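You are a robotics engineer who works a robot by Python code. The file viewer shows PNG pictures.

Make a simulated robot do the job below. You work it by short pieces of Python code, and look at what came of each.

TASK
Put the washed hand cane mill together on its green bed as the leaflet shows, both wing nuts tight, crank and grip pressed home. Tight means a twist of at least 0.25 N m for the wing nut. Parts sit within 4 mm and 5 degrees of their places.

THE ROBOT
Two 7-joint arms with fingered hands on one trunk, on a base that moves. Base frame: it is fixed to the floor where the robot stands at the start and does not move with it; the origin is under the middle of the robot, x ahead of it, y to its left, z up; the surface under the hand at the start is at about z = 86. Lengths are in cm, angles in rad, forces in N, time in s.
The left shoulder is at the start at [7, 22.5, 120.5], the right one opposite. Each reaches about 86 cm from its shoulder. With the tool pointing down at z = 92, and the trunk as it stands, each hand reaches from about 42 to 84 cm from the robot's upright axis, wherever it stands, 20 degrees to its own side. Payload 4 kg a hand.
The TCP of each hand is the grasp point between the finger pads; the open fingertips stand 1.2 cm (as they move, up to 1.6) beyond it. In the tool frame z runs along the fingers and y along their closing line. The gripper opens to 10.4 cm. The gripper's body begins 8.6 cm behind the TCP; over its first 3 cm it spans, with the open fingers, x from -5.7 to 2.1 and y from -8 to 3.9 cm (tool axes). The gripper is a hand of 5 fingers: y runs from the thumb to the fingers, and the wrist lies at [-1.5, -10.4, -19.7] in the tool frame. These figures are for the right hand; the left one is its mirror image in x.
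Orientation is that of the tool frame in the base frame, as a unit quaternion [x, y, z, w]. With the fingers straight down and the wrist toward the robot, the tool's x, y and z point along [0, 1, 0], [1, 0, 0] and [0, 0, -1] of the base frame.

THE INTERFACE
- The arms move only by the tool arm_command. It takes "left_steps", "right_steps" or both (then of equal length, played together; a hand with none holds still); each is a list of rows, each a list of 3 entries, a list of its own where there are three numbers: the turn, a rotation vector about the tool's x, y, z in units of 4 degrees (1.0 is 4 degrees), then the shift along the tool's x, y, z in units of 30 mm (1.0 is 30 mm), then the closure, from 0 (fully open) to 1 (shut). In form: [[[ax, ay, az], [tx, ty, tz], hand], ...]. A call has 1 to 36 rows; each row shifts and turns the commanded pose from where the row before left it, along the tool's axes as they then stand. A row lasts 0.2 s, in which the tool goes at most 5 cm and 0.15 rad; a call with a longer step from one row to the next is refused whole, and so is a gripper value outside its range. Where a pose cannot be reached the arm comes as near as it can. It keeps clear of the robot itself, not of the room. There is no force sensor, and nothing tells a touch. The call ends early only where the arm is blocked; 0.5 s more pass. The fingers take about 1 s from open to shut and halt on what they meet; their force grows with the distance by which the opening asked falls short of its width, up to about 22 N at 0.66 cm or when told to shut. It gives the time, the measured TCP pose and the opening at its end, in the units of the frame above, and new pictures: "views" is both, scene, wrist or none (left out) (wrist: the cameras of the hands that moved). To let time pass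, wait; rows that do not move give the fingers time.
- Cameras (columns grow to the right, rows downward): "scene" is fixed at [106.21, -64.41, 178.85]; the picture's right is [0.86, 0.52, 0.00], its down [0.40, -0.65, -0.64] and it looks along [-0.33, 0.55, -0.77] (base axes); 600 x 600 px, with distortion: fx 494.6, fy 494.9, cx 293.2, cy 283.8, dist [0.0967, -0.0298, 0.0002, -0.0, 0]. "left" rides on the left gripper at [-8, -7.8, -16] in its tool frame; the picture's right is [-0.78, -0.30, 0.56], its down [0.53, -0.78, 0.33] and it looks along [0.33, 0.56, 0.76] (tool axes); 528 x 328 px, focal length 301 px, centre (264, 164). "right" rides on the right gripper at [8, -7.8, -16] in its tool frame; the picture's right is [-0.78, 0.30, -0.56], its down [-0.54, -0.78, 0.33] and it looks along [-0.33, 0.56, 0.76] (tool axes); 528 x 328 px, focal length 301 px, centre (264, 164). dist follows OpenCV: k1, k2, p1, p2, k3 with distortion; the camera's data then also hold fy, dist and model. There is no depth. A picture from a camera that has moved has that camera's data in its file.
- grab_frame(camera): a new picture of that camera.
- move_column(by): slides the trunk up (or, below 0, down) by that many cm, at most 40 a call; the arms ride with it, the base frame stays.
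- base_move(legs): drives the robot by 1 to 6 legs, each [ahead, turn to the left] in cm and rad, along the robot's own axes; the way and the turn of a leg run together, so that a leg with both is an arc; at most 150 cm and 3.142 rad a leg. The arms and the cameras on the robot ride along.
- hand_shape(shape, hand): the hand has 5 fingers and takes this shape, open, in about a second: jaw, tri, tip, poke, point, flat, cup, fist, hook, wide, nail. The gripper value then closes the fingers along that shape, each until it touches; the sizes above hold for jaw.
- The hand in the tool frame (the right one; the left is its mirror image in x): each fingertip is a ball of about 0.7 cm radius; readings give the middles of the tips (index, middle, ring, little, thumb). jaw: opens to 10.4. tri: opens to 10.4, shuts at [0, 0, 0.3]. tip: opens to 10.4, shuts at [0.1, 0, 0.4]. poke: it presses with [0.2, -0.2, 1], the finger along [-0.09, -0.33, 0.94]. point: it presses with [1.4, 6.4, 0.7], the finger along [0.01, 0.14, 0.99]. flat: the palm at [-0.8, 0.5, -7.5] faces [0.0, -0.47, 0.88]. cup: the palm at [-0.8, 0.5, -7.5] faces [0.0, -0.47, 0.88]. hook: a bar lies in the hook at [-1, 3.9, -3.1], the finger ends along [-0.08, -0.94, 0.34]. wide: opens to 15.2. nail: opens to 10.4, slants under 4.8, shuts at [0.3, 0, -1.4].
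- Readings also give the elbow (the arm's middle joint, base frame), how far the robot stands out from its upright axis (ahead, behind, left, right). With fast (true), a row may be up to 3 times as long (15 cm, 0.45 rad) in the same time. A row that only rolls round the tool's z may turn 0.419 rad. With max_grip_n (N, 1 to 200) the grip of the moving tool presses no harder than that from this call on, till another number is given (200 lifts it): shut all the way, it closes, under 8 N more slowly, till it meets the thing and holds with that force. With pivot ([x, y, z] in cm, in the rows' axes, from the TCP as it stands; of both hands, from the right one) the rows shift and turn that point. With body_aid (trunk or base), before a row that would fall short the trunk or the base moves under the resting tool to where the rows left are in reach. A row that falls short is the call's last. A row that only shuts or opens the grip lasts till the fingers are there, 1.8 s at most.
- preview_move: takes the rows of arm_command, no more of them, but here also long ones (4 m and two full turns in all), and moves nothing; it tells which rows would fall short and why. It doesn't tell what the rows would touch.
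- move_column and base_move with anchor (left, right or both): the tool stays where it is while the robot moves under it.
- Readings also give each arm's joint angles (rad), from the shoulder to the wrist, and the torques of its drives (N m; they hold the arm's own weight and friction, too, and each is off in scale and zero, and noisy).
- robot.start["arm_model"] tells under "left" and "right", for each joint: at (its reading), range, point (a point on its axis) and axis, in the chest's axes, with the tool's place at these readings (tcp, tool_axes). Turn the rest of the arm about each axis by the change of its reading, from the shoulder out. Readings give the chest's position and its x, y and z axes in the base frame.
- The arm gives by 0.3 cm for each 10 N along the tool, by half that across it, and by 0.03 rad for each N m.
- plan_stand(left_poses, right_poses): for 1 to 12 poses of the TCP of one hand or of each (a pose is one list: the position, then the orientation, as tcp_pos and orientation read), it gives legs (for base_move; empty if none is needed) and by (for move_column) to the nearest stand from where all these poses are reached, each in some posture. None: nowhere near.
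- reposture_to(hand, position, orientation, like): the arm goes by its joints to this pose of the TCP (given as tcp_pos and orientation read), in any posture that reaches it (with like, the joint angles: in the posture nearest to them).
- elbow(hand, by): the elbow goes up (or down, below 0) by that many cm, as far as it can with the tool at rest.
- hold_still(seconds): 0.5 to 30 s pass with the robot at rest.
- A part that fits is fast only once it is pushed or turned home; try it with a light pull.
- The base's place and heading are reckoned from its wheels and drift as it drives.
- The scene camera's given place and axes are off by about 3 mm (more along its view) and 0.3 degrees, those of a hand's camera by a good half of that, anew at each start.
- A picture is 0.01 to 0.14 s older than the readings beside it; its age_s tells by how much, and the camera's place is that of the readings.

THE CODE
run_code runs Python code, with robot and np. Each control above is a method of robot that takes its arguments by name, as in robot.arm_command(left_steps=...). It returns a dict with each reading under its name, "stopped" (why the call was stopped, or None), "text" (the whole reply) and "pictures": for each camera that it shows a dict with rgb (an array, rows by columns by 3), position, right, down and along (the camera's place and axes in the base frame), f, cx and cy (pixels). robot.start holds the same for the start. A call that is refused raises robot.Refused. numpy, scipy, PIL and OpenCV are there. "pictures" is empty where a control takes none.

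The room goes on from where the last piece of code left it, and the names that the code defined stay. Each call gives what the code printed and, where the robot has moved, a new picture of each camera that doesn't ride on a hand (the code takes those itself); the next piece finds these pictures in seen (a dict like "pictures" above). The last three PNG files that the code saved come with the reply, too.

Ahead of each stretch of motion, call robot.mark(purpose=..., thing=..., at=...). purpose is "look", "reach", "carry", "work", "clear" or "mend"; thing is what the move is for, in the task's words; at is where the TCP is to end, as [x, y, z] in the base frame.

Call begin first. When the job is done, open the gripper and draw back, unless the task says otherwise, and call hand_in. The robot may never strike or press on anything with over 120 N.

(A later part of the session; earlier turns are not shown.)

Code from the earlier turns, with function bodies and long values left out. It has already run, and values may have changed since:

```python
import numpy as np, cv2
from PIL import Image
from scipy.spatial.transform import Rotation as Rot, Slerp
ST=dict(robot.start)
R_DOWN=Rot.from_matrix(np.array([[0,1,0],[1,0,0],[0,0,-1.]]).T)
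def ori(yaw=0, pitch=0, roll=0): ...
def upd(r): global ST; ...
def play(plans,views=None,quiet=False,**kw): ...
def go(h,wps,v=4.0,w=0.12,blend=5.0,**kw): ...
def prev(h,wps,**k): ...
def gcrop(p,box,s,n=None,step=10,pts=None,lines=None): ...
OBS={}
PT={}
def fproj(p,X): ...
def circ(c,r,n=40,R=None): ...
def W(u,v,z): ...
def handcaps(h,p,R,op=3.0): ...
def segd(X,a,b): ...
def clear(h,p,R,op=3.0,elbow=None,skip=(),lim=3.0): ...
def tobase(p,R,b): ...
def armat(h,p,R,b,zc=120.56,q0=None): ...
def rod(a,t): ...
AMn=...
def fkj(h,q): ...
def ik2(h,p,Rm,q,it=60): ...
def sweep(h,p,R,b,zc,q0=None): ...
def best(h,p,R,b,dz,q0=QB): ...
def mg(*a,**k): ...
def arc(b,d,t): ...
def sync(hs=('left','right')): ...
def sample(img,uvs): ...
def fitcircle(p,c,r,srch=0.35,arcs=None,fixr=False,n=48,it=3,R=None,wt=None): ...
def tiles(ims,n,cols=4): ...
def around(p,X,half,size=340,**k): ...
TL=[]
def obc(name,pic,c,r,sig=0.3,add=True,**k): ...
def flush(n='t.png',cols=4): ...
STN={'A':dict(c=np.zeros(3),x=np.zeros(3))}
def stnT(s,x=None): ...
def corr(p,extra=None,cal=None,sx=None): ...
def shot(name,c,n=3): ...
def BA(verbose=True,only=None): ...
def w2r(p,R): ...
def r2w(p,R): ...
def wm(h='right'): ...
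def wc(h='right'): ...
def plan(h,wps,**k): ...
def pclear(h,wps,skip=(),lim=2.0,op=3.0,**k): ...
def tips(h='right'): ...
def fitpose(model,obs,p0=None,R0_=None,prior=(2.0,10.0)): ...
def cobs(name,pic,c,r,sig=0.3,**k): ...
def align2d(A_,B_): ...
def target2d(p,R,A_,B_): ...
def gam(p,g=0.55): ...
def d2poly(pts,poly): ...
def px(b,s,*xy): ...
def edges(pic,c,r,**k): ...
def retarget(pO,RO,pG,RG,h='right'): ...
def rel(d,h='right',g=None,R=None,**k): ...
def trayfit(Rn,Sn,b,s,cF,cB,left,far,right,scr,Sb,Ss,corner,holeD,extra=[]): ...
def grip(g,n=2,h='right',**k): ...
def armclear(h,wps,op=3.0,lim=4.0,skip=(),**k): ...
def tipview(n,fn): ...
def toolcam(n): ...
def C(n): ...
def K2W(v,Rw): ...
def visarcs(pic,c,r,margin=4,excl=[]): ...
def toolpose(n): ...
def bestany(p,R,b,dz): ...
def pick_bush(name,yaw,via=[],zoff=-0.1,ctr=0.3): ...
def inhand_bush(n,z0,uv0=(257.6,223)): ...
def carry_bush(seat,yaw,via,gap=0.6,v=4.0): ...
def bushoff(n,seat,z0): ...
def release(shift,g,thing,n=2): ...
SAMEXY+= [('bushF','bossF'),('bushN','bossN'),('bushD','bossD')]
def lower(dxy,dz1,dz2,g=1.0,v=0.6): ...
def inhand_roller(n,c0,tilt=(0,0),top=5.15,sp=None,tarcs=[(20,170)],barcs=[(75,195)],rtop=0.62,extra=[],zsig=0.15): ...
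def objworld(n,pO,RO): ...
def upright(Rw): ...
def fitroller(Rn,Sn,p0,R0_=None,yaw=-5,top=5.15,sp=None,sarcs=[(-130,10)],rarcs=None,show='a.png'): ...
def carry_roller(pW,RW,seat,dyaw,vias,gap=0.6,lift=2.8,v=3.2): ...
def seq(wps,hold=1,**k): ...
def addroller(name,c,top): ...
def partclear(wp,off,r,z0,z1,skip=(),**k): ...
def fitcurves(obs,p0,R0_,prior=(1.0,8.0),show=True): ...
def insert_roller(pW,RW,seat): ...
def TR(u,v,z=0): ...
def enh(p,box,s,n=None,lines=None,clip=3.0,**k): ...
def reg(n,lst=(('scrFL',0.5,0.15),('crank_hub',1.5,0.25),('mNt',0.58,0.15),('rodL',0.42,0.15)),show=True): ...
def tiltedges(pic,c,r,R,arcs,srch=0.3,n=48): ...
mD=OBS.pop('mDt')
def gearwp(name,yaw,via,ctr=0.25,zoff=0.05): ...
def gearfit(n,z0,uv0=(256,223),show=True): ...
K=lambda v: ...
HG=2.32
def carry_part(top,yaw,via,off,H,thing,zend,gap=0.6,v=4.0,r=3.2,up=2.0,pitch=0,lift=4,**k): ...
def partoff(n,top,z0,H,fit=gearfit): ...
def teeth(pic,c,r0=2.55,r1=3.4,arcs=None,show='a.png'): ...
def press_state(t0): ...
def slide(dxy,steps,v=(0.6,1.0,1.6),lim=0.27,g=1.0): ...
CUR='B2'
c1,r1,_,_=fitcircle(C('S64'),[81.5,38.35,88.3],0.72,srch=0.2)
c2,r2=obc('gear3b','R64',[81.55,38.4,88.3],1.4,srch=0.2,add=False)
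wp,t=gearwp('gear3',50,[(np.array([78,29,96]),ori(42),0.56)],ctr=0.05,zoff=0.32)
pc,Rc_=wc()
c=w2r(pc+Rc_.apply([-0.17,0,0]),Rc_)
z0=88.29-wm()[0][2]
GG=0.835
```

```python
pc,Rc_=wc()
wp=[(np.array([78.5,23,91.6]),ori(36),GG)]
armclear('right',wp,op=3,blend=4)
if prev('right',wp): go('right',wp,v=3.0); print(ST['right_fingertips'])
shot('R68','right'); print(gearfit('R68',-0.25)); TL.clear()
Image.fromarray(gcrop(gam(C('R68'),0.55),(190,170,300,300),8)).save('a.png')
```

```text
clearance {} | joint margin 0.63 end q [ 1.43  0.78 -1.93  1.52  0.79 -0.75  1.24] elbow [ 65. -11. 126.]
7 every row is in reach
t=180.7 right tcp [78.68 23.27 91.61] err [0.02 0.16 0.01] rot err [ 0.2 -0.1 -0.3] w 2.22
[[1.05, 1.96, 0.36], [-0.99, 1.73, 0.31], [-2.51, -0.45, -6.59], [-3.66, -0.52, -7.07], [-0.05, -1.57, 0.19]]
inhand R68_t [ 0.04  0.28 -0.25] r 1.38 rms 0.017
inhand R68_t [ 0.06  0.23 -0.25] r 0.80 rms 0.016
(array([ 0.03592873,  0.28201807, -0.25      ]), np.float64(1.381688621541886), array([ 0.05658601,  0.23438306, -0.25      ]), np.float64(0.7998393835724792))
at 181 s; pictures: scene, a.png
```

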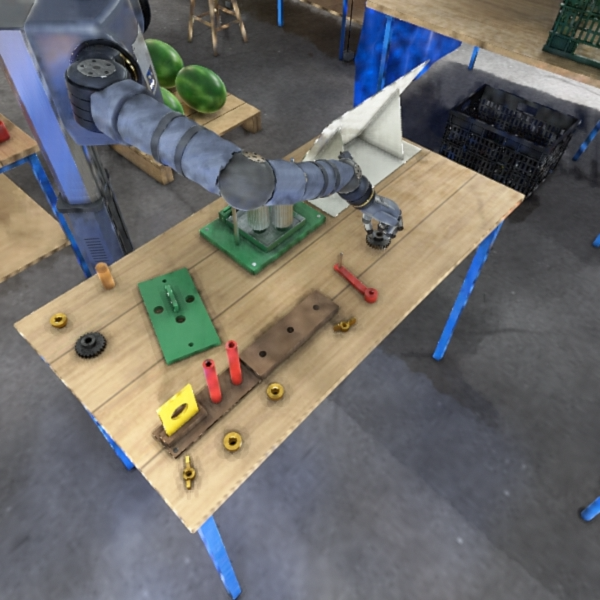

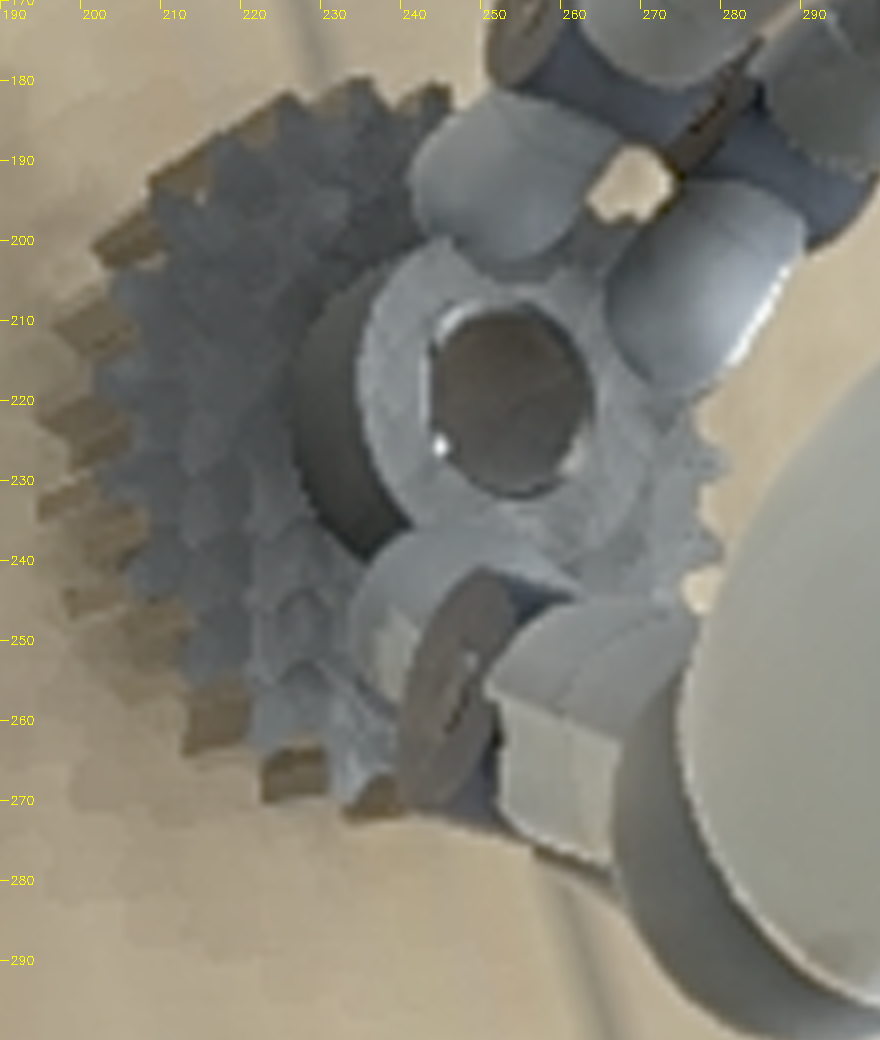

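```python
r=robot.hold_still(seconds=2); upd(r); shot('R69','right',n=4); print(ST['right_fingertips'])
def track(a,b,box):
    x0,y0,x1,y1=box; out=[]
    f=lambda n:cv2.GaussianBlur(cv2.cvtColor(C(n)['rgb'],cv2.COLOR_RGB2GRAY).astype(np.float32),(0,0),0.7)
    def gm(n):
        im=C(n)['rgb'].astype(np.float32); gx=cv2.Sobel(im,cv2.CV_32F,1,0); gy=cv2.Sobel(im,cv2.CV_32F,0,1); return np.sqrt(np.sqrt((gx**2+gy**2).sum(-1)))
    A_=cv2.resize(gm(a)[y0:y1,x0:x1],None,fx=8,fy=8,interpolation=cv2.INTER_CUBIC); B_=cv2.resize(gm(b)[y0-4:y1+4,x0-4:x1+4],None,fx=8,fy=8,interpolation=cv2.INTER_CUBIC)
    m=cv2.matchTemplate(B_,A_,cv2.TM_CCOEFF_NORMED); _,s,_,l=cv2.minMaxLoc(m); return (np.array(l)/8-4).round(2).tolist(),round(s,2)
BX=dict(teethL=(192,195,214,250),teethT=(212,176,240,196),teethB=(210,254,232,274),hole=(241,205,267,234),thumb=(238,240,270,275),index=(240,165,262,200),middle=(270,190,292,220))
for a,b in (('R66','R67'),('R67','R68'),('R68','R69')): print(a,b,{k:track(a,b,v) for k,v in BX.items()})
Image.fromarray(np.hstack([gcrop(gam(C(n),0.55),(190,170,300,300),7) for n in ('R68','R69')])).save('a.png')
```

```text
[[0.89, 1.92, 0.36], [-0.91, 1.74, 0.27], [-2.51, -0.45, -6.59], [-3.66, -0.52, -7.07], [0.07, -1.56, 0.21]]
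R66 R67 {'teethL': ([-0.88, 0.12], 0.69), 'teethT': ([-1.5, -0.12], 0.89), 'teethB': ([0.12, -0.12], 0.53), 'hole': ([-0.88, -0.62], 0.89), 'thumb': ([0.38, -0.75], 0.93), 'index': ([-0.5, -0.25], 0.79), 'middle': ([0.0, 0.62], 0.86)}
R67 R68 {'teethL': ([-0.38, 1.0], 0.75), 'teethT': ([-0.5, 0.5], 0.89), 'teethB': ([0.25, 0.5], 0.87), 'hole': ([-0.25, 0.25], 0.71), 'thumb': ([0.0, 0.75], 0.89), 'index': ([-0.38, 0.25], 0.82), 'middle': ([-0.12, -0.25], 0.88)}
R68 R69 {'teethL': ([-0.62, -1.0], 0.82), 'teethT': ([-0.12, -0.75], 0.94), 'teethB': ([-1.38, -0.5], 0.89), 'hole': ([-0.38, -0.38], 0.83), 'thumb': ([-0.62, -0.25], 0.94), 'index': ([1.0, 0.12], 0.89), 'middle': ([-1.12, -0.88], 0.9)}
at 183 s; pictures: scene, a.png
```

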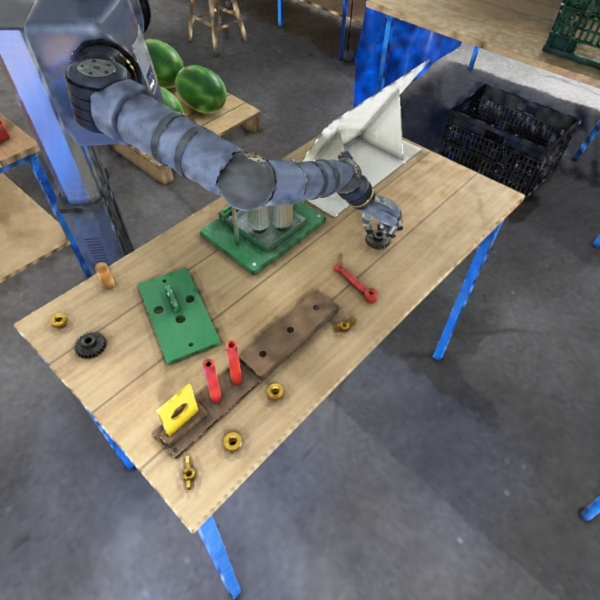

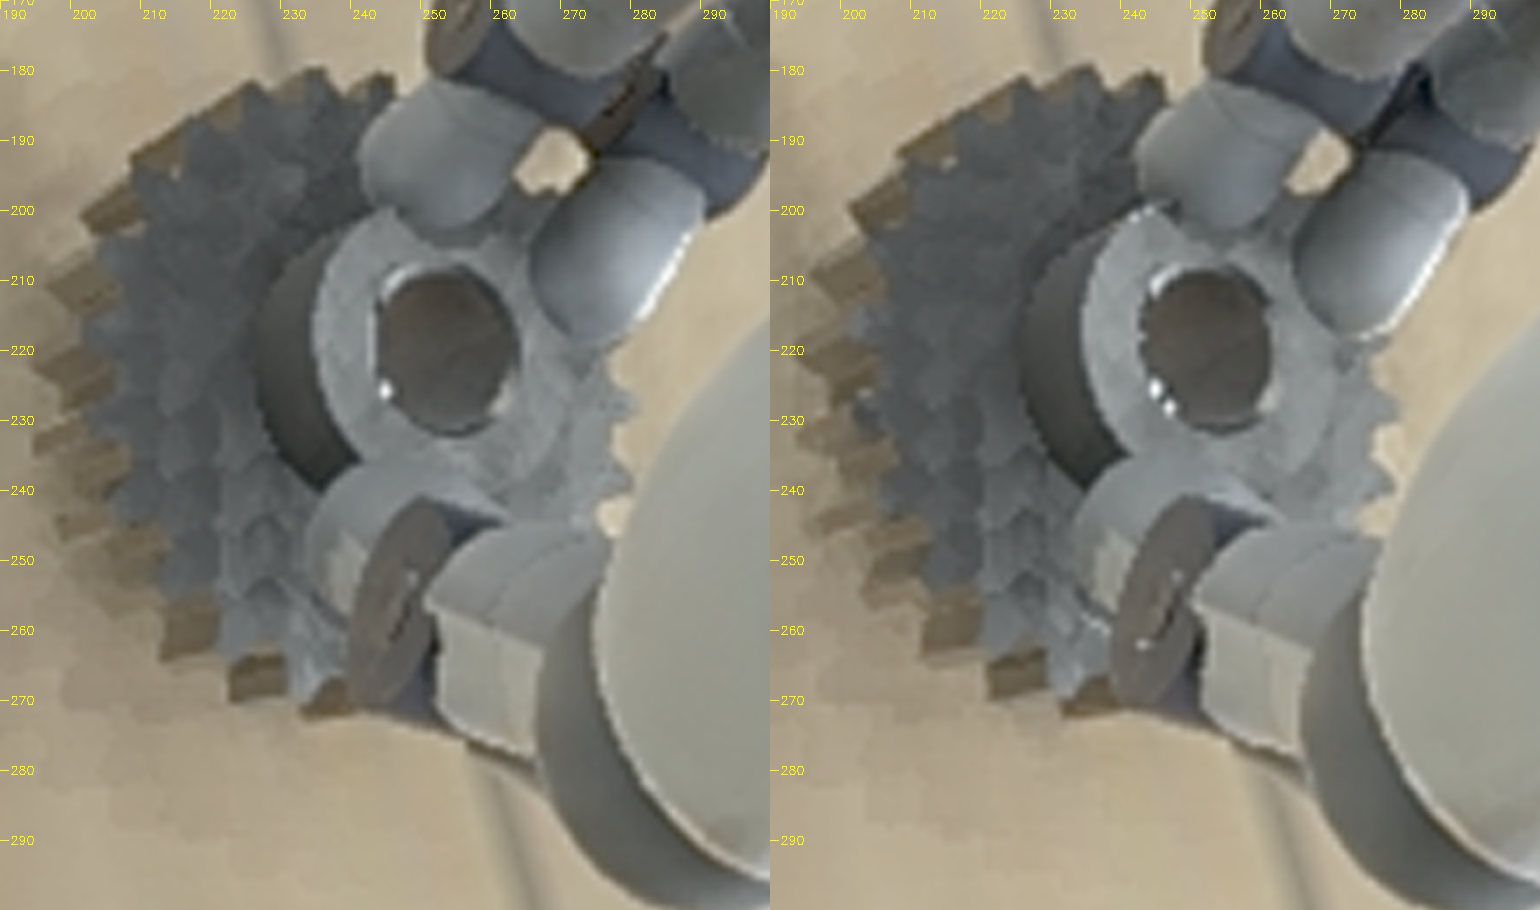

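```python
wp=[(np.array([75.5,16,99]),ori(27),GG),(np.array([68,12,105]),ori(15),GG)]
armclear('right',wp,op=3,blend=4); partclear(wp,np.zeros(3),3.2,-2.6,0,blend=4)
if prev('right',wp,blend=4):
    go('right',wp,v=3.5,blend=4); print(ST['right_fingertips'])
    shot('R70','right'); print({k:track('R69','R70',v) for k,v in BX.items()})
    Image.fromarray(np.hstack([gcrop(gam(C(n),0.55),(190,170,300,300),7) for n in ('R69','R70')])).save('a.png')
```

```text
clearance {} | joint margin 0.26 end q [ 1.7   1.12 -1.89  2.25  0.83 -1.39  1.65] elbow [ 63. -22. 131.]
part clearance {}
8 every row is in reach
t=184.9 right tcp [ 68.23  12.11 104.85] err [ 0.04  0.03 -0.15] rot err [-0.2 -0.   0.1] w 2.23
[[0.89, 1.92, 0.36], [-0.91, 1.74, 0.27], [-2.51, -0.45, -6.59], [-3.66, -0.52, -7.07], [0.07, -1.56, 0.21]]
{'teethL': ([-0.25, -0.25], 0.73), 'teethT': ([-0.25, 0.12], 0.84), 'teethB': ([-0.25, 0.12], 0.76), 'hole': ([-0.38, 0.0], 0.82), 'thumb': ([0.0, 0.0], 0.92), 'index': ([0.0, 0.12], 0.92), 'middle': ([0.0, 0.12], 0.84)}
at 185 s; pictures: scene, a.png
```

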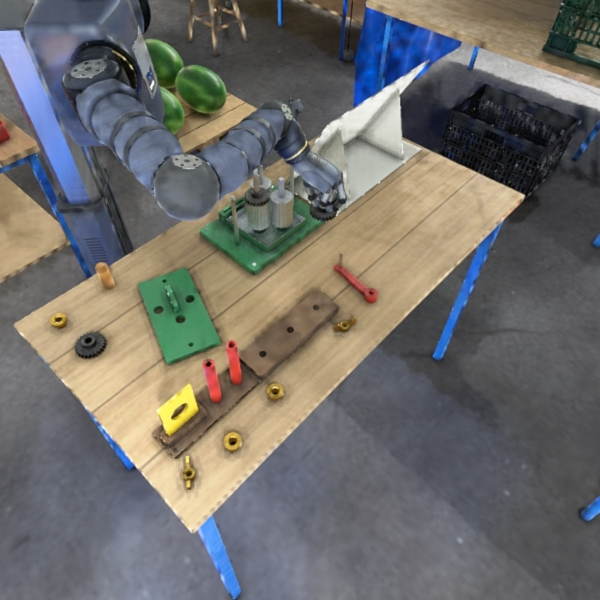

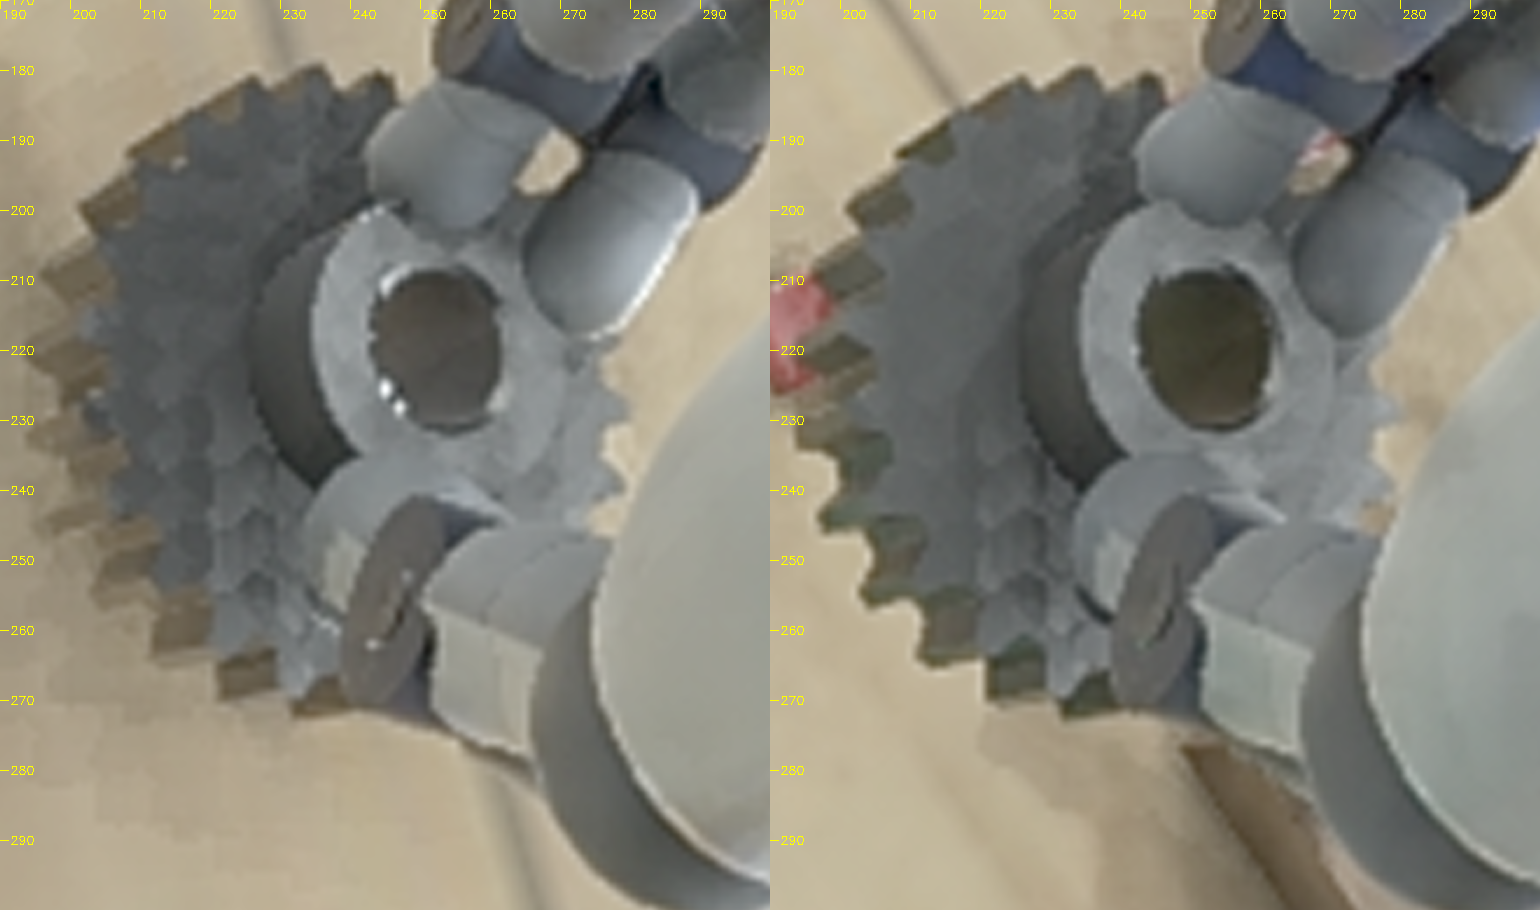

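```python
c1,r1,c2,r2=gearfit('R70',-0.33); TL.clear(); offG=c1.copy()
def phase(pic,c,arcs,r=2.93):
    p=C(pic); a=np.concatenate([np.arange(a0,a1,0.5) for a0,a1 in arcs]); out=[]
    for r_ in (r-0.06,r,r+0.06):
        X=c+r_*np.c_[np.cos(np.radians(a)),np.sin(np.radians(a)),0*a]; col=sample(p['rgb'],fproj(p,X)[None])[0]
        Xi=c+2.5*np.c_[np.cos(np.radians(a)),np.sin(np.radians(a)),0*a]; ci=sample(p['rgb'],fproj(p,Xi)[None])[0]
        s=-np.linalg.norm(col-ci,axis=1); s-=s.mean(); out.append((s*np.exp(1j*np.radians(a*24))).sum())
    return round(float(np.degrees(np.angle(np.sum(out)))/24%15),1)
print(phase('R58_t',np.array([-0.48,0.07,-1.24]),[(60,165)]),phase('R58_t',np.array([-0.48,0.07,-1.24]),[(277,307)]))
print(phase('R70_t',offG-[0,0,1.1],[(45,165)]),phase('R70_t',offG-[0,0,1.1],[(272,302)]))
Image.fromarray(np.vstack([teeth('R58_t',np.array([-0.48,0.07,-1.24])),teeth('R70_t',offG-[0,0,1.1]),teeth('R66_t',np.array([0.06,0.2,-1.35]))])).save('a.png')
q=np.array(ST['right_joint angles']); ch=np.array(ST['chest position'])
for hd in (28,25,20):
    A_=Rot.from_euler('z',hd,degrees=True).as_matrix().T
    for yaw in (-3,5,12):
        qq=q.copy(); mm=9
        for X,yw in [((63,13.5,107),12),((58,15,108),yaw),((54.3,16,108),yaw),((54.3,16,100.6),yaw)]:
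            qq,err,P_=ik2('right',A_@(np.array(X)-ch),A_@ori(yw).as_matrix(),qq,60); mm=min(mm,np.min(np.minimum(qq-AMn['right']['lo'],AMn['right']['hi']-qq)))
        print(hd,yaw,round(mm,2),qq.round(2))
```

```text
inhand R70_t [ 0.11  0.31 -0.33] r 1.39 rms 0.012
inhand R70_t [ 0.1   0.3  -0.33] r 0.81 rms 0.010
0.2 13.5
8.2 3.3
28 -3 0.13 [ 1.55  0.43 -1.88  2.23  0.91 -1.81  2.37]
28 5 0.19 [ 1.56  0.47 -1.9   2.27  0.84 -1.73  2.25]
28 12 0.16 [ 1.57  0.52 -1.92  2.3   0.78 -1.66  2.14]
25 -3 0.15 [ 1.55  0.37 -1.87  2.19  0.91 -1.79  2.34]
25 5 0.23 [ 1.56  0.42 -1.89  2.23  0.84 -1.71  2.22]
25 12 0.2 [ 1.57  0.46 -1.91  2.26  0.79 -1.64  2.12]
20 -3 0.18 [ 1.55  0.28 -1.87  2.13  0.91 -1.75  2.29]
20 5 0.26 [ 1.57  0.32 -1.88  2.17  0.85 -1.68  2.17]
20 12 0.27 [ 1.57  0.36 -1.9   2.2   0.8  -1.6   2.07]
at 185 s; pictures: a.png
```

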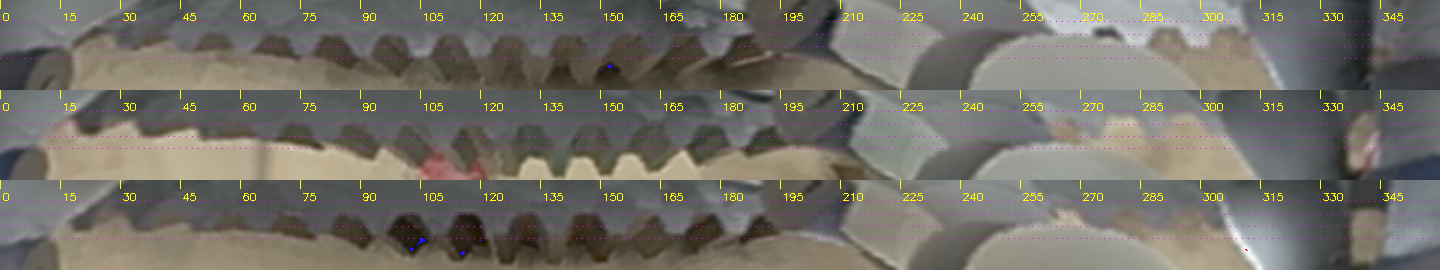

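```python
r=robot.base_move(legs=[[0,-0.25]],anchor='right'); upd(r); print(r['stopped'],ST['robot x, y, heading'],ST['right_fingertips'],ST['clock'])
def newstn(name):
    global CUR
    x_,y_,_=ST['robot x, y, heading']; STN[name]=dict(c=np.array([x_,y_,0.]),x=STN[CUR]['x'].copy()); CUR=name; sync()
newstn('C')
def carry_part(top,yaw,via,off,H,thing,zend,g=1.0,gap=0.6,v=4.0,r=3.2,up=2.0,pitch=0,lift=4,**k):
    Rp=ori(yaw,pitch); tgt=np.array(top)+[0,0,H+gap]-K2W(off,Rp); pc,Rc_=wc()
    wp=([(pc+[0,0,lift],Rc_,g)] if lift else [])+via+[(tgt+[0,0,up],Rp,g,3.5),(tgt,Rp,g,1.5)]
    armclear('right',wp+[(np.r_[tgt[:2],zend],Rp,g)],op=3,blend=3); partclear(wp,R_DOWN.inv().apply(off),r,-H,0,blend=3)
    if not prev('right',wp+[(np.r_[tgt[:2],zend],Rp,g)],blend=3): return False
    robot.mark(purpose='carry',thing=thing,at=[float(tgt[0]),float(tgt[1]),float(zend)])
    go('right',wp,v=v,blend=3); print(ST['right_joint angles'],ST['right_elbow'],ST['right_fingertips']); return True
topF=np.array([54.31,16.03,103.55])
if carry_part(topF,-5.3,[(np.array([61,14.5,108.3]),ori(3),GG)],offG,HG,'gear',100.8,g=GG,lift=0,up=1.2):
    shot('R71','right'); shot('S71','scene'); print({k:track('R70','R71',v) for k,v in BX.items()})
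    Image.fromarray(gcrop(gam(C('R71'),0.7),(0,0,528,328),2.4,step=20,pts=np.array([PT[k] for k in ['scrFL','scrFR','mDt','rodL','mNt','crank_hub']]))).save('a.png')
```

```text
None [13.28, 4.35, 0.414] [[0.8, 1.89, 0.41], [-0.91, 1.74, 0.27], [-2.51, -0.45, -6.59], [-3.66, -0.52, -7.07], [0.07, -1.56, 0.21]] 188.0
clearance {'mF': (0.8, 'fing', [54.0, 16.0, 103.0]), 'mD': (1.6, 'thumb', [54.0, 16.0, 102.0]), 'mN': (2.5, 'thumb', [54.0, 16.0, 101.0])} | joint margin 0.14 end q [ 1.55  0.34 -1.87  2.17  0.92 -1.8   2.36] elbow [ 62.  -9. 128.]
part clearance {'mD': (2.2, [54.0, 16.0, 107.0])}
10 every row is in reach
t=189.9 right tcp [ 54.15  15.67 106.78] err [-0.19 -0.1  -0.02] rot err [ 0.2 -0.   0. ] w 2.22
[1.74, 0.337, -1.852, 2.213, 1.117, -1.766, 2.375] [61.25, -9.11, 135.1] [[0.73, 1.85, 0.27], [-0.91, 1.74, 0.27], [-2.51, -0.45, -6.59], [-3.66, -0.52, -7.07], [-0.09, -1.56, 0.22]]
{'teethL': ([-0.12, 1.0], 0.72), 'teethT': ([-0.25, 0.38], 0.83), 'teethB': ([0.5, 1.25], 0.55), 'hole': ([0.25, 0.88], 0.86), 'thumb': ([1.12, 0.5], 0.86), 'index': ([1.25, 0.5], 0.75), 'middle': ([0.25, 0.25], 0.84)}
at 190 s; pictures: scene, a.png
```

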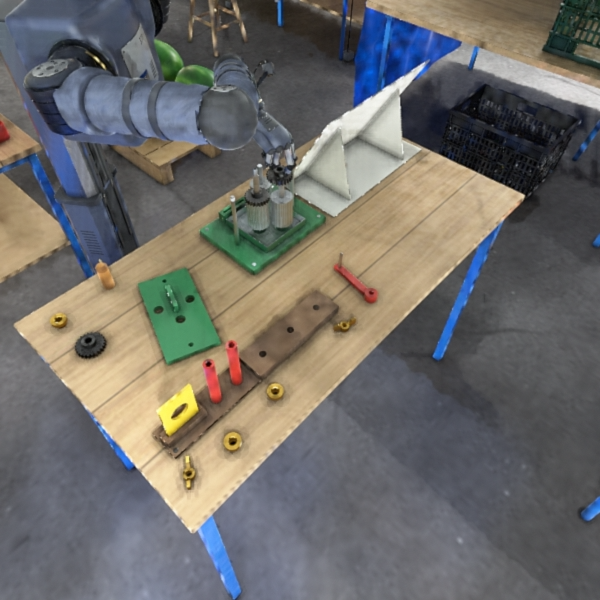

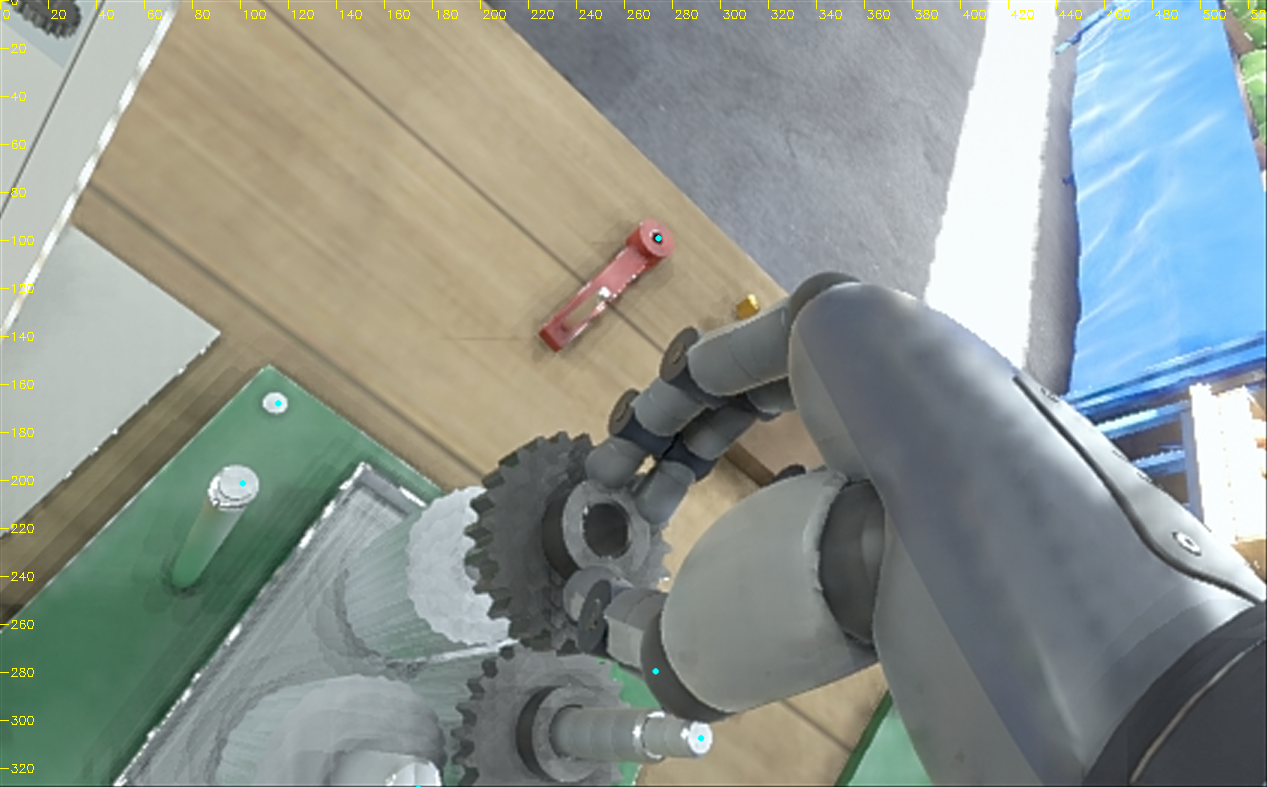

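```python
OBS['mDt']=mD; SAMEXY.append(('mDt','drumD')) if False else None
reg('R71',lst=(('scrFL',0.5,0.25),('crank_hub',1.5,0.35),('rodL',0.46,0.2),('mDt',0.42,0.15)))
print(PT['mDt'],PT['mFt'],STN['C'])
d=partoff('R71',topF,-0.38,HG)
cF,_=obc('drumF','R71',np.r_[topF[:2],98.2],2.76,add=False,srch=0.2,arcs=[(30,190)],fixr=True)
cD,_=obc('hubD','R71',np.r_[PT['mDt'][:2],98.2+HG],1.4,add=False,srch=0.2,arcs=[(20,190)],fixr=True)
flush()
pk,Rk=toolpose('R71'); c1,_,c2,_=gearfit('R71',-0.38); TL.clear(); cw=pk+Rk.apply(c1)
Image.fromarray(np.vstack([teeth('R71',cD-[0,0,1.1]),teeth('R71',cw-[0,0,1.1])])).save('a.png')
```

```text
scrFL R71 [60.53 24.69 88.07] r 0.50 rms 0.006
crank_hub R71 [83.97  8.14 87.9 ] r 1.51 rms 0.010
rodL R71 [ 52.24  24.46 103.32] r 0.51 rms 0.009
mDt R71 [ 49.74  12.18 107.05] r 0.37 rms 0.008
  big L0 gear3_old [-1.9 -0.1]
  big R45 mFt [-0.6 -1.1]
cost 74.0 n 313 {'scene': [0.02, 0.04, 0.86, 0.17, -0.1, 0.13], 'left': [0.0, 0.0, -0.07, 0.14, -0.16, 0.01], 'right': [-0.12, -0.24, -0.14, -0.02, -0.21, -0.21]} {'B': [-0.18, -0.15, -0.05], 'M': [-0.2, -0.06, -0.01], 'B2': [-0.2, 0.07, -0.16], 'C': [-0.1, -0.01, -0.22]}
[ 49.85093359  12.10769089 107.00954026] [ 54.32017659  16.05194811 103.55805024] {'c': array([13.28,  4.35,  0.  ]), 'x': array([-0.09791948, -0.00583601, -0.22199029])}
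inhand R71_t [ 0.09  0.26 -0.38] r 1.39 rms 0.008
inhand R71_t [ 0.08  0.23 -0.38] r 0.81 rms 0.016
inhand [ 0.09  0.25 -0.38] tool [ 54.05  15.52 106.75] tilt [ 0.1  0.  -5.4] read [ 54.1   15.51 106.78] cmd [ 54.29  15.6  106.8 ] bottom - top [-0.15 -0.27  0.5 ]
drumF R71 [54.4  16.03 98.2 ] r 2.76 rms 0.019
hubD R71 [ 49.84  12.13 100.52] r 1.40 rms 0.007
inhand R71_t [ 0.09  0.26 -0.38] r 1.39 rms 0.008
inhand R71_t [ 0.08  0.23 -0.38] r 0.81 rms 0.016
at 190 s; pictures: r.png, t.png, a.png
```

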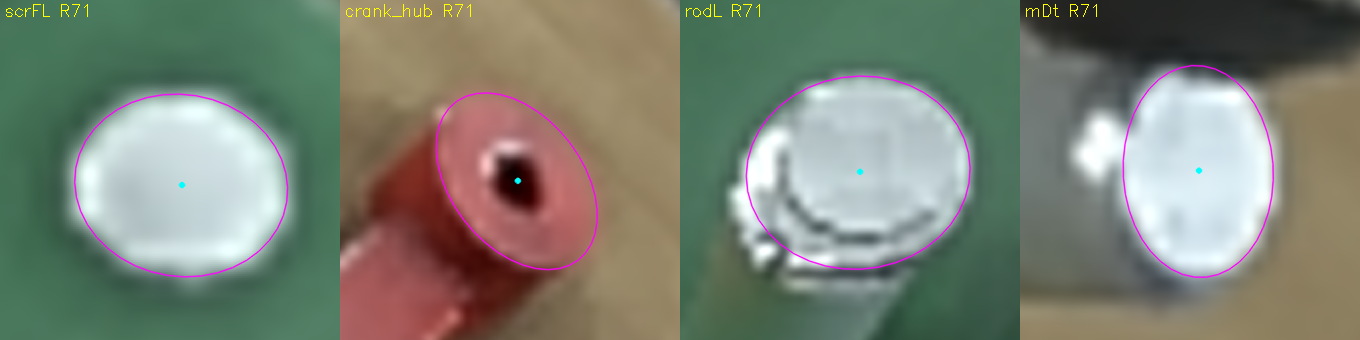

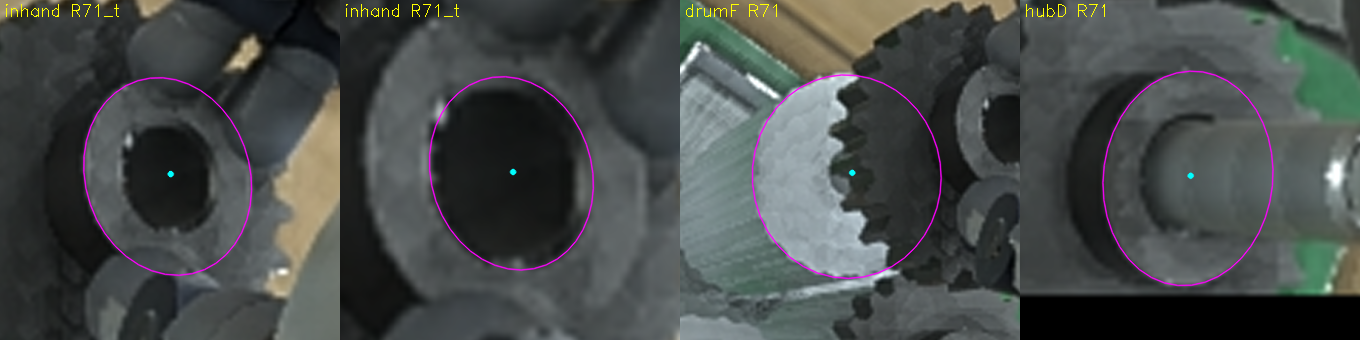

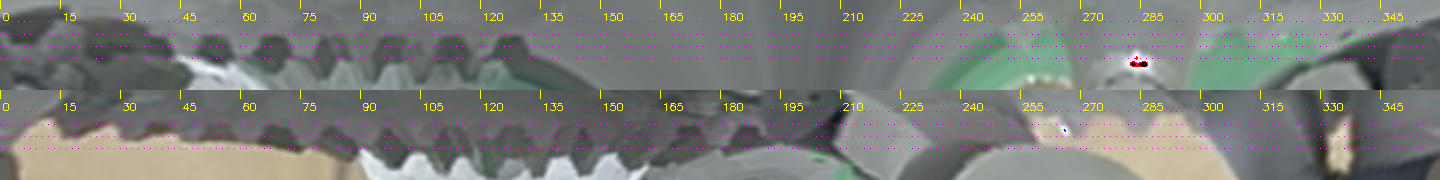

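```python
ok=slide([0.16,0.27],[1.15,4.8],g=GG); print(ok,ST['right_fingertips'])
shot('R72','right'); shot('S72','scene')
gt=np.r_[54.35,16.04,98.2+HG]
Image.fromarray(gcrop(gam(C('R72'),0.6),(130,150,340,328),5,lines=[circ(gt,1.4),circ(gt-[0,0,1.1],3.1)])).save('a.png')
Image.fromarray(around(gam(C('S72'),0.7),gt,9,size=800,lines=[circ(gt-[0,0,1.1],3.1),circ(gt-[0,0,HG],3.1)])).save('b.png')
```

```text
t=191.3 right tcp [ 54.31  16.04 105.58] err [-0.19 -0.   -0.07] rot err [0. 0. 0.] w 2.19
  dtorque [ 0.47 -0.26  0.31  0.24  0.01 -0.04  0.07] ez -0.07
t=192.8 right tcp [ 54.45  15.96 101.01] err [-0.05 -0.08  0.16] rot err [ 0.3 -0.  -0.1] w 2.20
  dtorque [-1.26 -0.88 -0.68  1.25  0.37  0.45  0.04] ez 0.16
True [[0.82, 1.82, 0.4], [-0.95, 1.62, 0.33], [-2.51, -0.45, -6.59], [-3.66, -0.52, -7.07], [-0.02, -1.61, 0.2]]
at 193 s; pictures: scene, a.png, b.png
```

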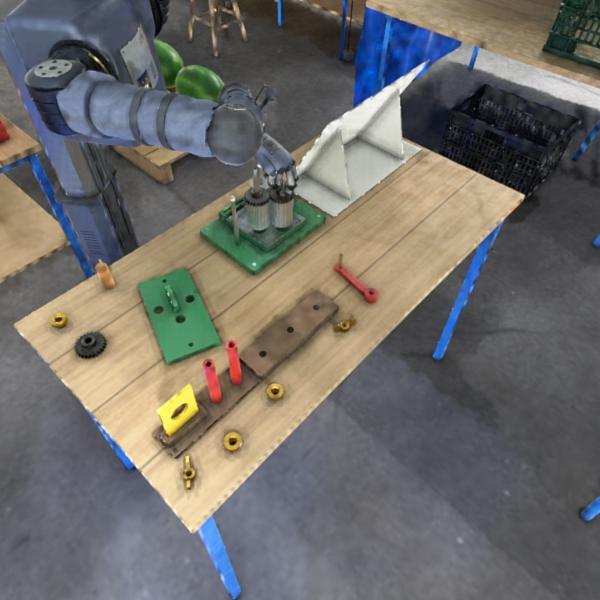

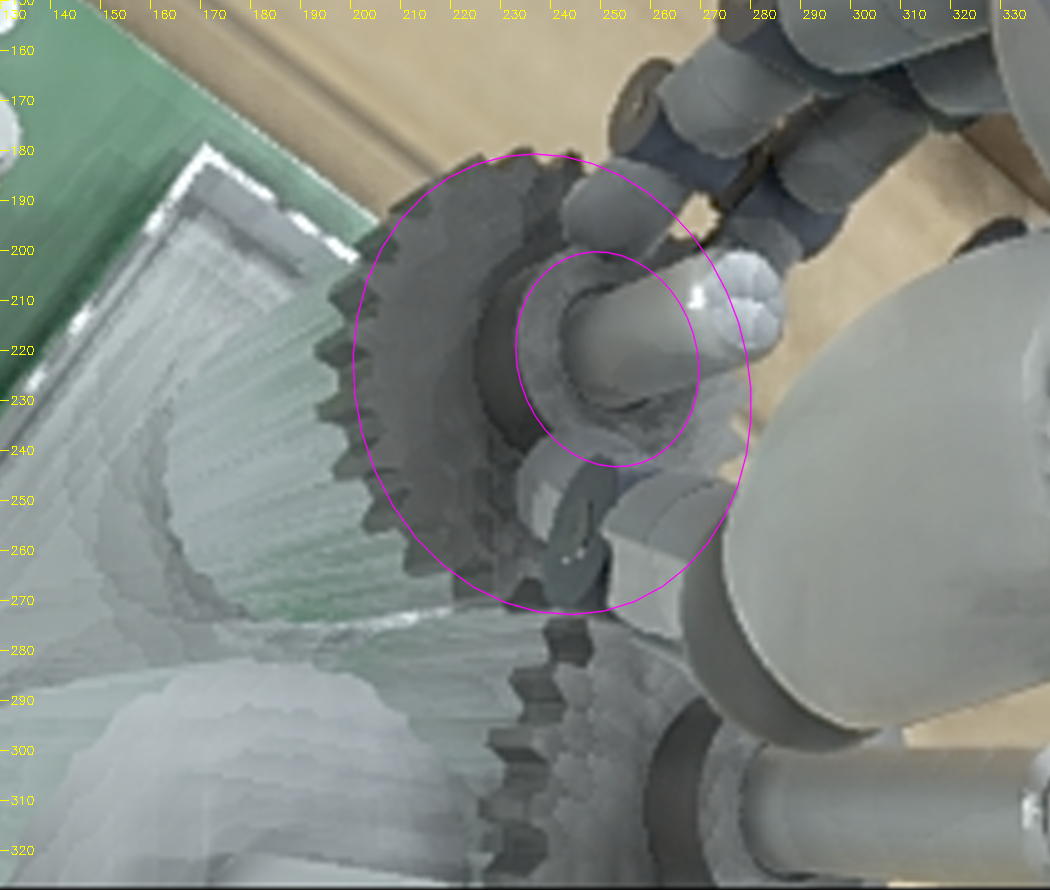

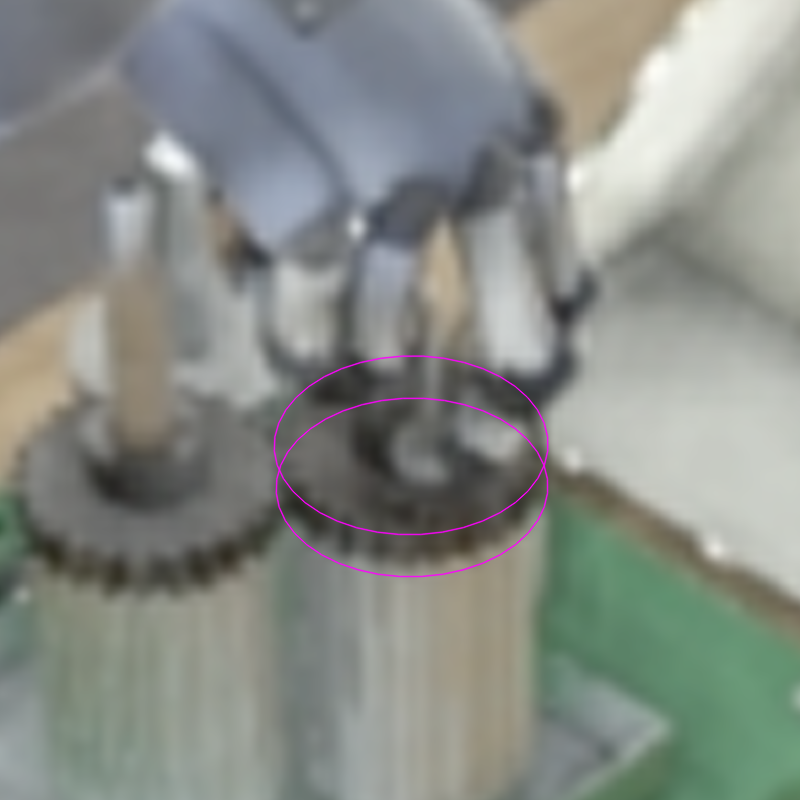

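```python
release([0.0,0.15,0.15],0.64,'gear',n=2); print(ST['right_fingertips'])
if ST['right_grip_width']>3.0:
    r=robot.move_column(by=9); upd(r); sync(); print(r['stopped'],wm()[0],ST['chest position'],ST['clock'])
shot('R73','right'); shot('S73','scene')
Image.fromarray(gcrop(gam(C('R73'),0.6),(0,0,528,328),2.4,step=20)).save('a.png')
Image.fromarray(around(gam(C('S73'),0.7),gt,9,size=800,lines=[circ(gt-[0,0,1.1],3.1),circ(gt-[0,0,HG],3.1)])).save('b.png')
```

```text
t=193.7 right tcp [ 54.26  16.06 100.88] err [-0.24 -0.13 -0.12] rot err [ 0.1 -0.1  0. ] w 3.36
[[0.87, 2.47, 0.41], [-0.88, 2.31, 0.36], [-2.48, -0.46, -6.53], [-3.7, -0.65, -7.1], [0.04, -2.37, 0.24]]
None [ 54.17807286  16.1354155  109.84      ] [13.27, 4.46, 138.94] 195.4
at 195 s; pictures: scene, a.png, b.png
```

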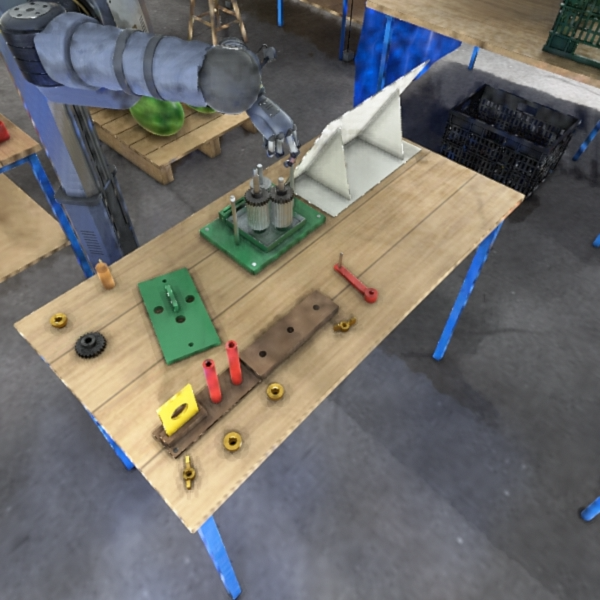

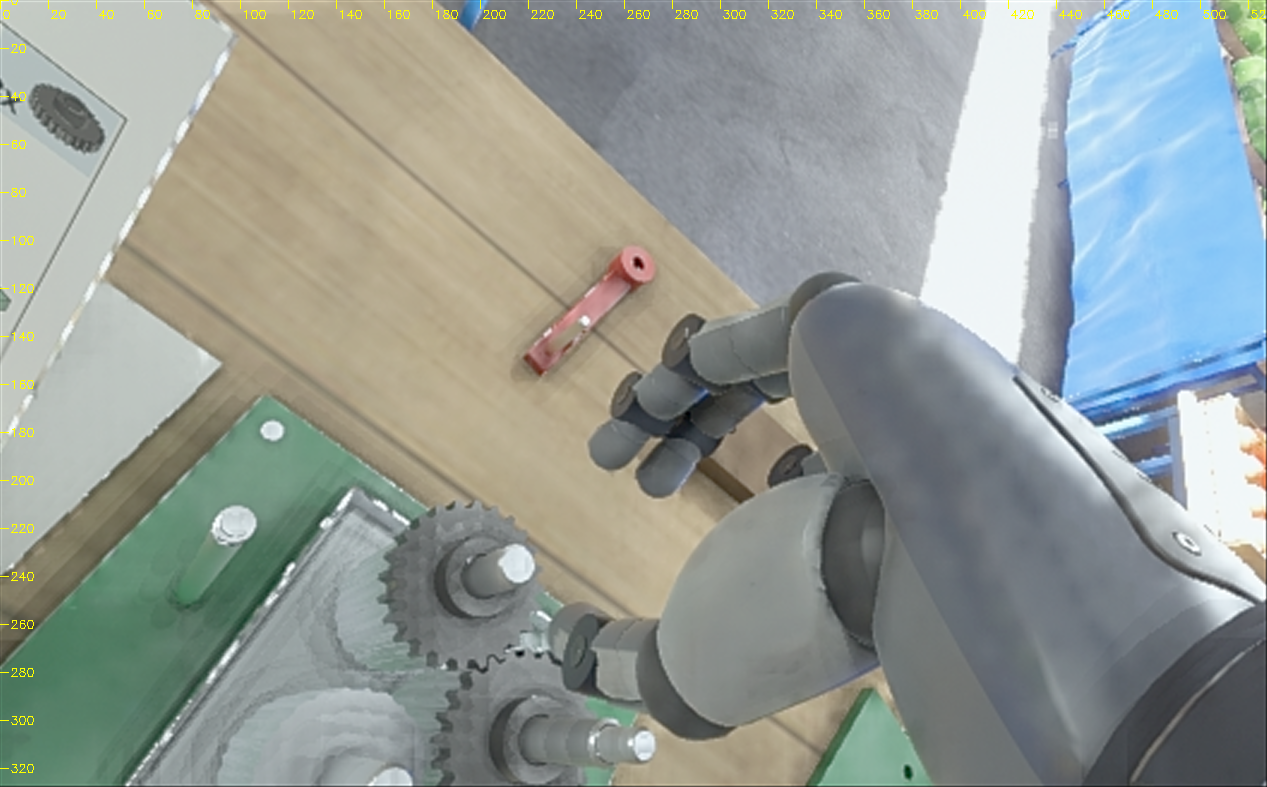

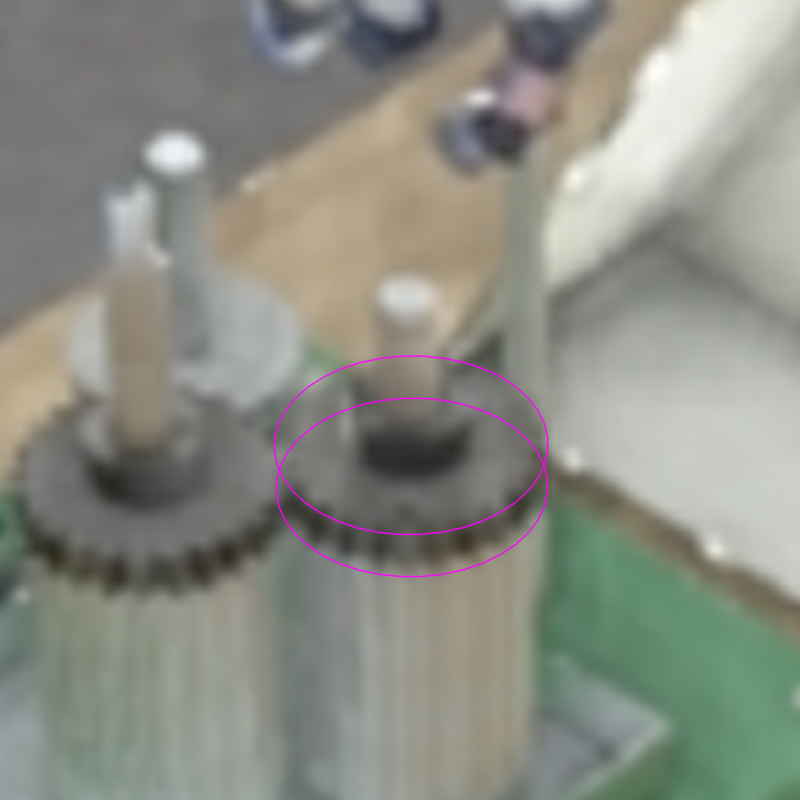

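```python
reg('R73',lst=(('scrFL',0.5,0.25),('crank_hub',1.5,0.35),('mFt',0.58,0.15),('mDt',0.42,0.15)),show=False)
cD,_=obc('hubD','R73',np.r_[PT['mDt'][:2],98.2+HG],1.4,add=False,srch=0.2,arcs=[(20,190)],fixr=True); TL.clear()
Image.fromarray(teeth('R73',cD-[0,0,1.1])).save('a.png')
robot.mark(purpose='reach',thing='gear',at=[37.9,-35.5,88.5])
r=robot.base_move(legs=[[0,-0.414]]); upd(r); print(r['stopped'],ST['robot x, y, heading'],ST['clock']); newstn('M2'); STN['M2']['x']=STN['M']['x'].copy(); print(wm()[0],wm()[1].as_matrix()[:,1],ST['right_joint angles'])
shot('R74','right'); shot('S74','scene')
Image.fromarray(gcrop(gam(C('R74'),0.6),(0,0,528,328),2.4,step=20,pts=np.array([PT[k] for k in ['scrFL','scrFR','mDt','mFt','rodL','mNt','crank_hub','nut2','sp1t','bush5']]))).save('b.png')
for yaw in (10,20,30):
    wp,t=gearwp('gear1',yaw,[(np.array([53,-16,102]),ori(yaw/2-8),0.56)],ctr=0.05,zoff=0.28)
    armclear('right',wp,op=5,blend=5); prev('right',wp,blend=5)
```

```text
scrFL R73 [60.69 24.59 88.06] r 0.50 rms 0.007
crank_hub R73 [84.1   8.03 87.91] r 1.51 rms 0.011
mFt R73 [ 54.39  16.13 103.56] r 0.60 rms 0.014
mDt R73 [ 49.88  12.14 107.01] r 0.37 rms 0.005
  big L0 gear3_old [-1.9 -0.2]
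  big R45 mFt [-0.7 -1.2]
cost 75.9 n 321 {'scene': [0.02, 0.04, 0.86, 0.17, -0.1, 0.13], 'left': [0.01, 0.01, -0.07, 0.13, -0.15, 0.01], 'right': [-0.12, -0.24, -0.15, -0.01, -0.21, -0.2]} {'B': [-0.18, -0.15, -0.05], 'M': [-0.2, -0.06, -0.01], 'B2': [-0.2, 0.07, -0.16], 'C': [-0.12, -0.07, -0.18]}
hubD R73 [ 49.82  12.1  100.52] r 1.40 rms 0.005
None [13.07, 4.41, -0.004] 197.5
[ 55.41789125  -1.44945397 109.79      ] [ 0.87606253 -0.48219645  0.00101759] [1.637, 0.3, -1.962, 2.155, 0.976, -1.71, 2.421]
clearance {} | joint margin -0.60 end q [ 2.04  1.86 -3.16  2.01 -0.51 -0.32  1.6 ] elbow [ 13. -50. 133.]
16 every row is in reach
clearance {} | joint margin -0.53 end q [ 2.02  1.88 -3.09  1.96 -0.31 -0.15  1.27] elbow [ 12. -50. 133.]
16 every row is in reach
clearance {} | joint margin -0.53 end q [ 2.02  1.82 -3.1   1.92  0.02 -0.02  0.85] elbow [ 14. -50. 134.]
17 every row is in reach
at 198 s; pictures: scene, a.png, b.png
```

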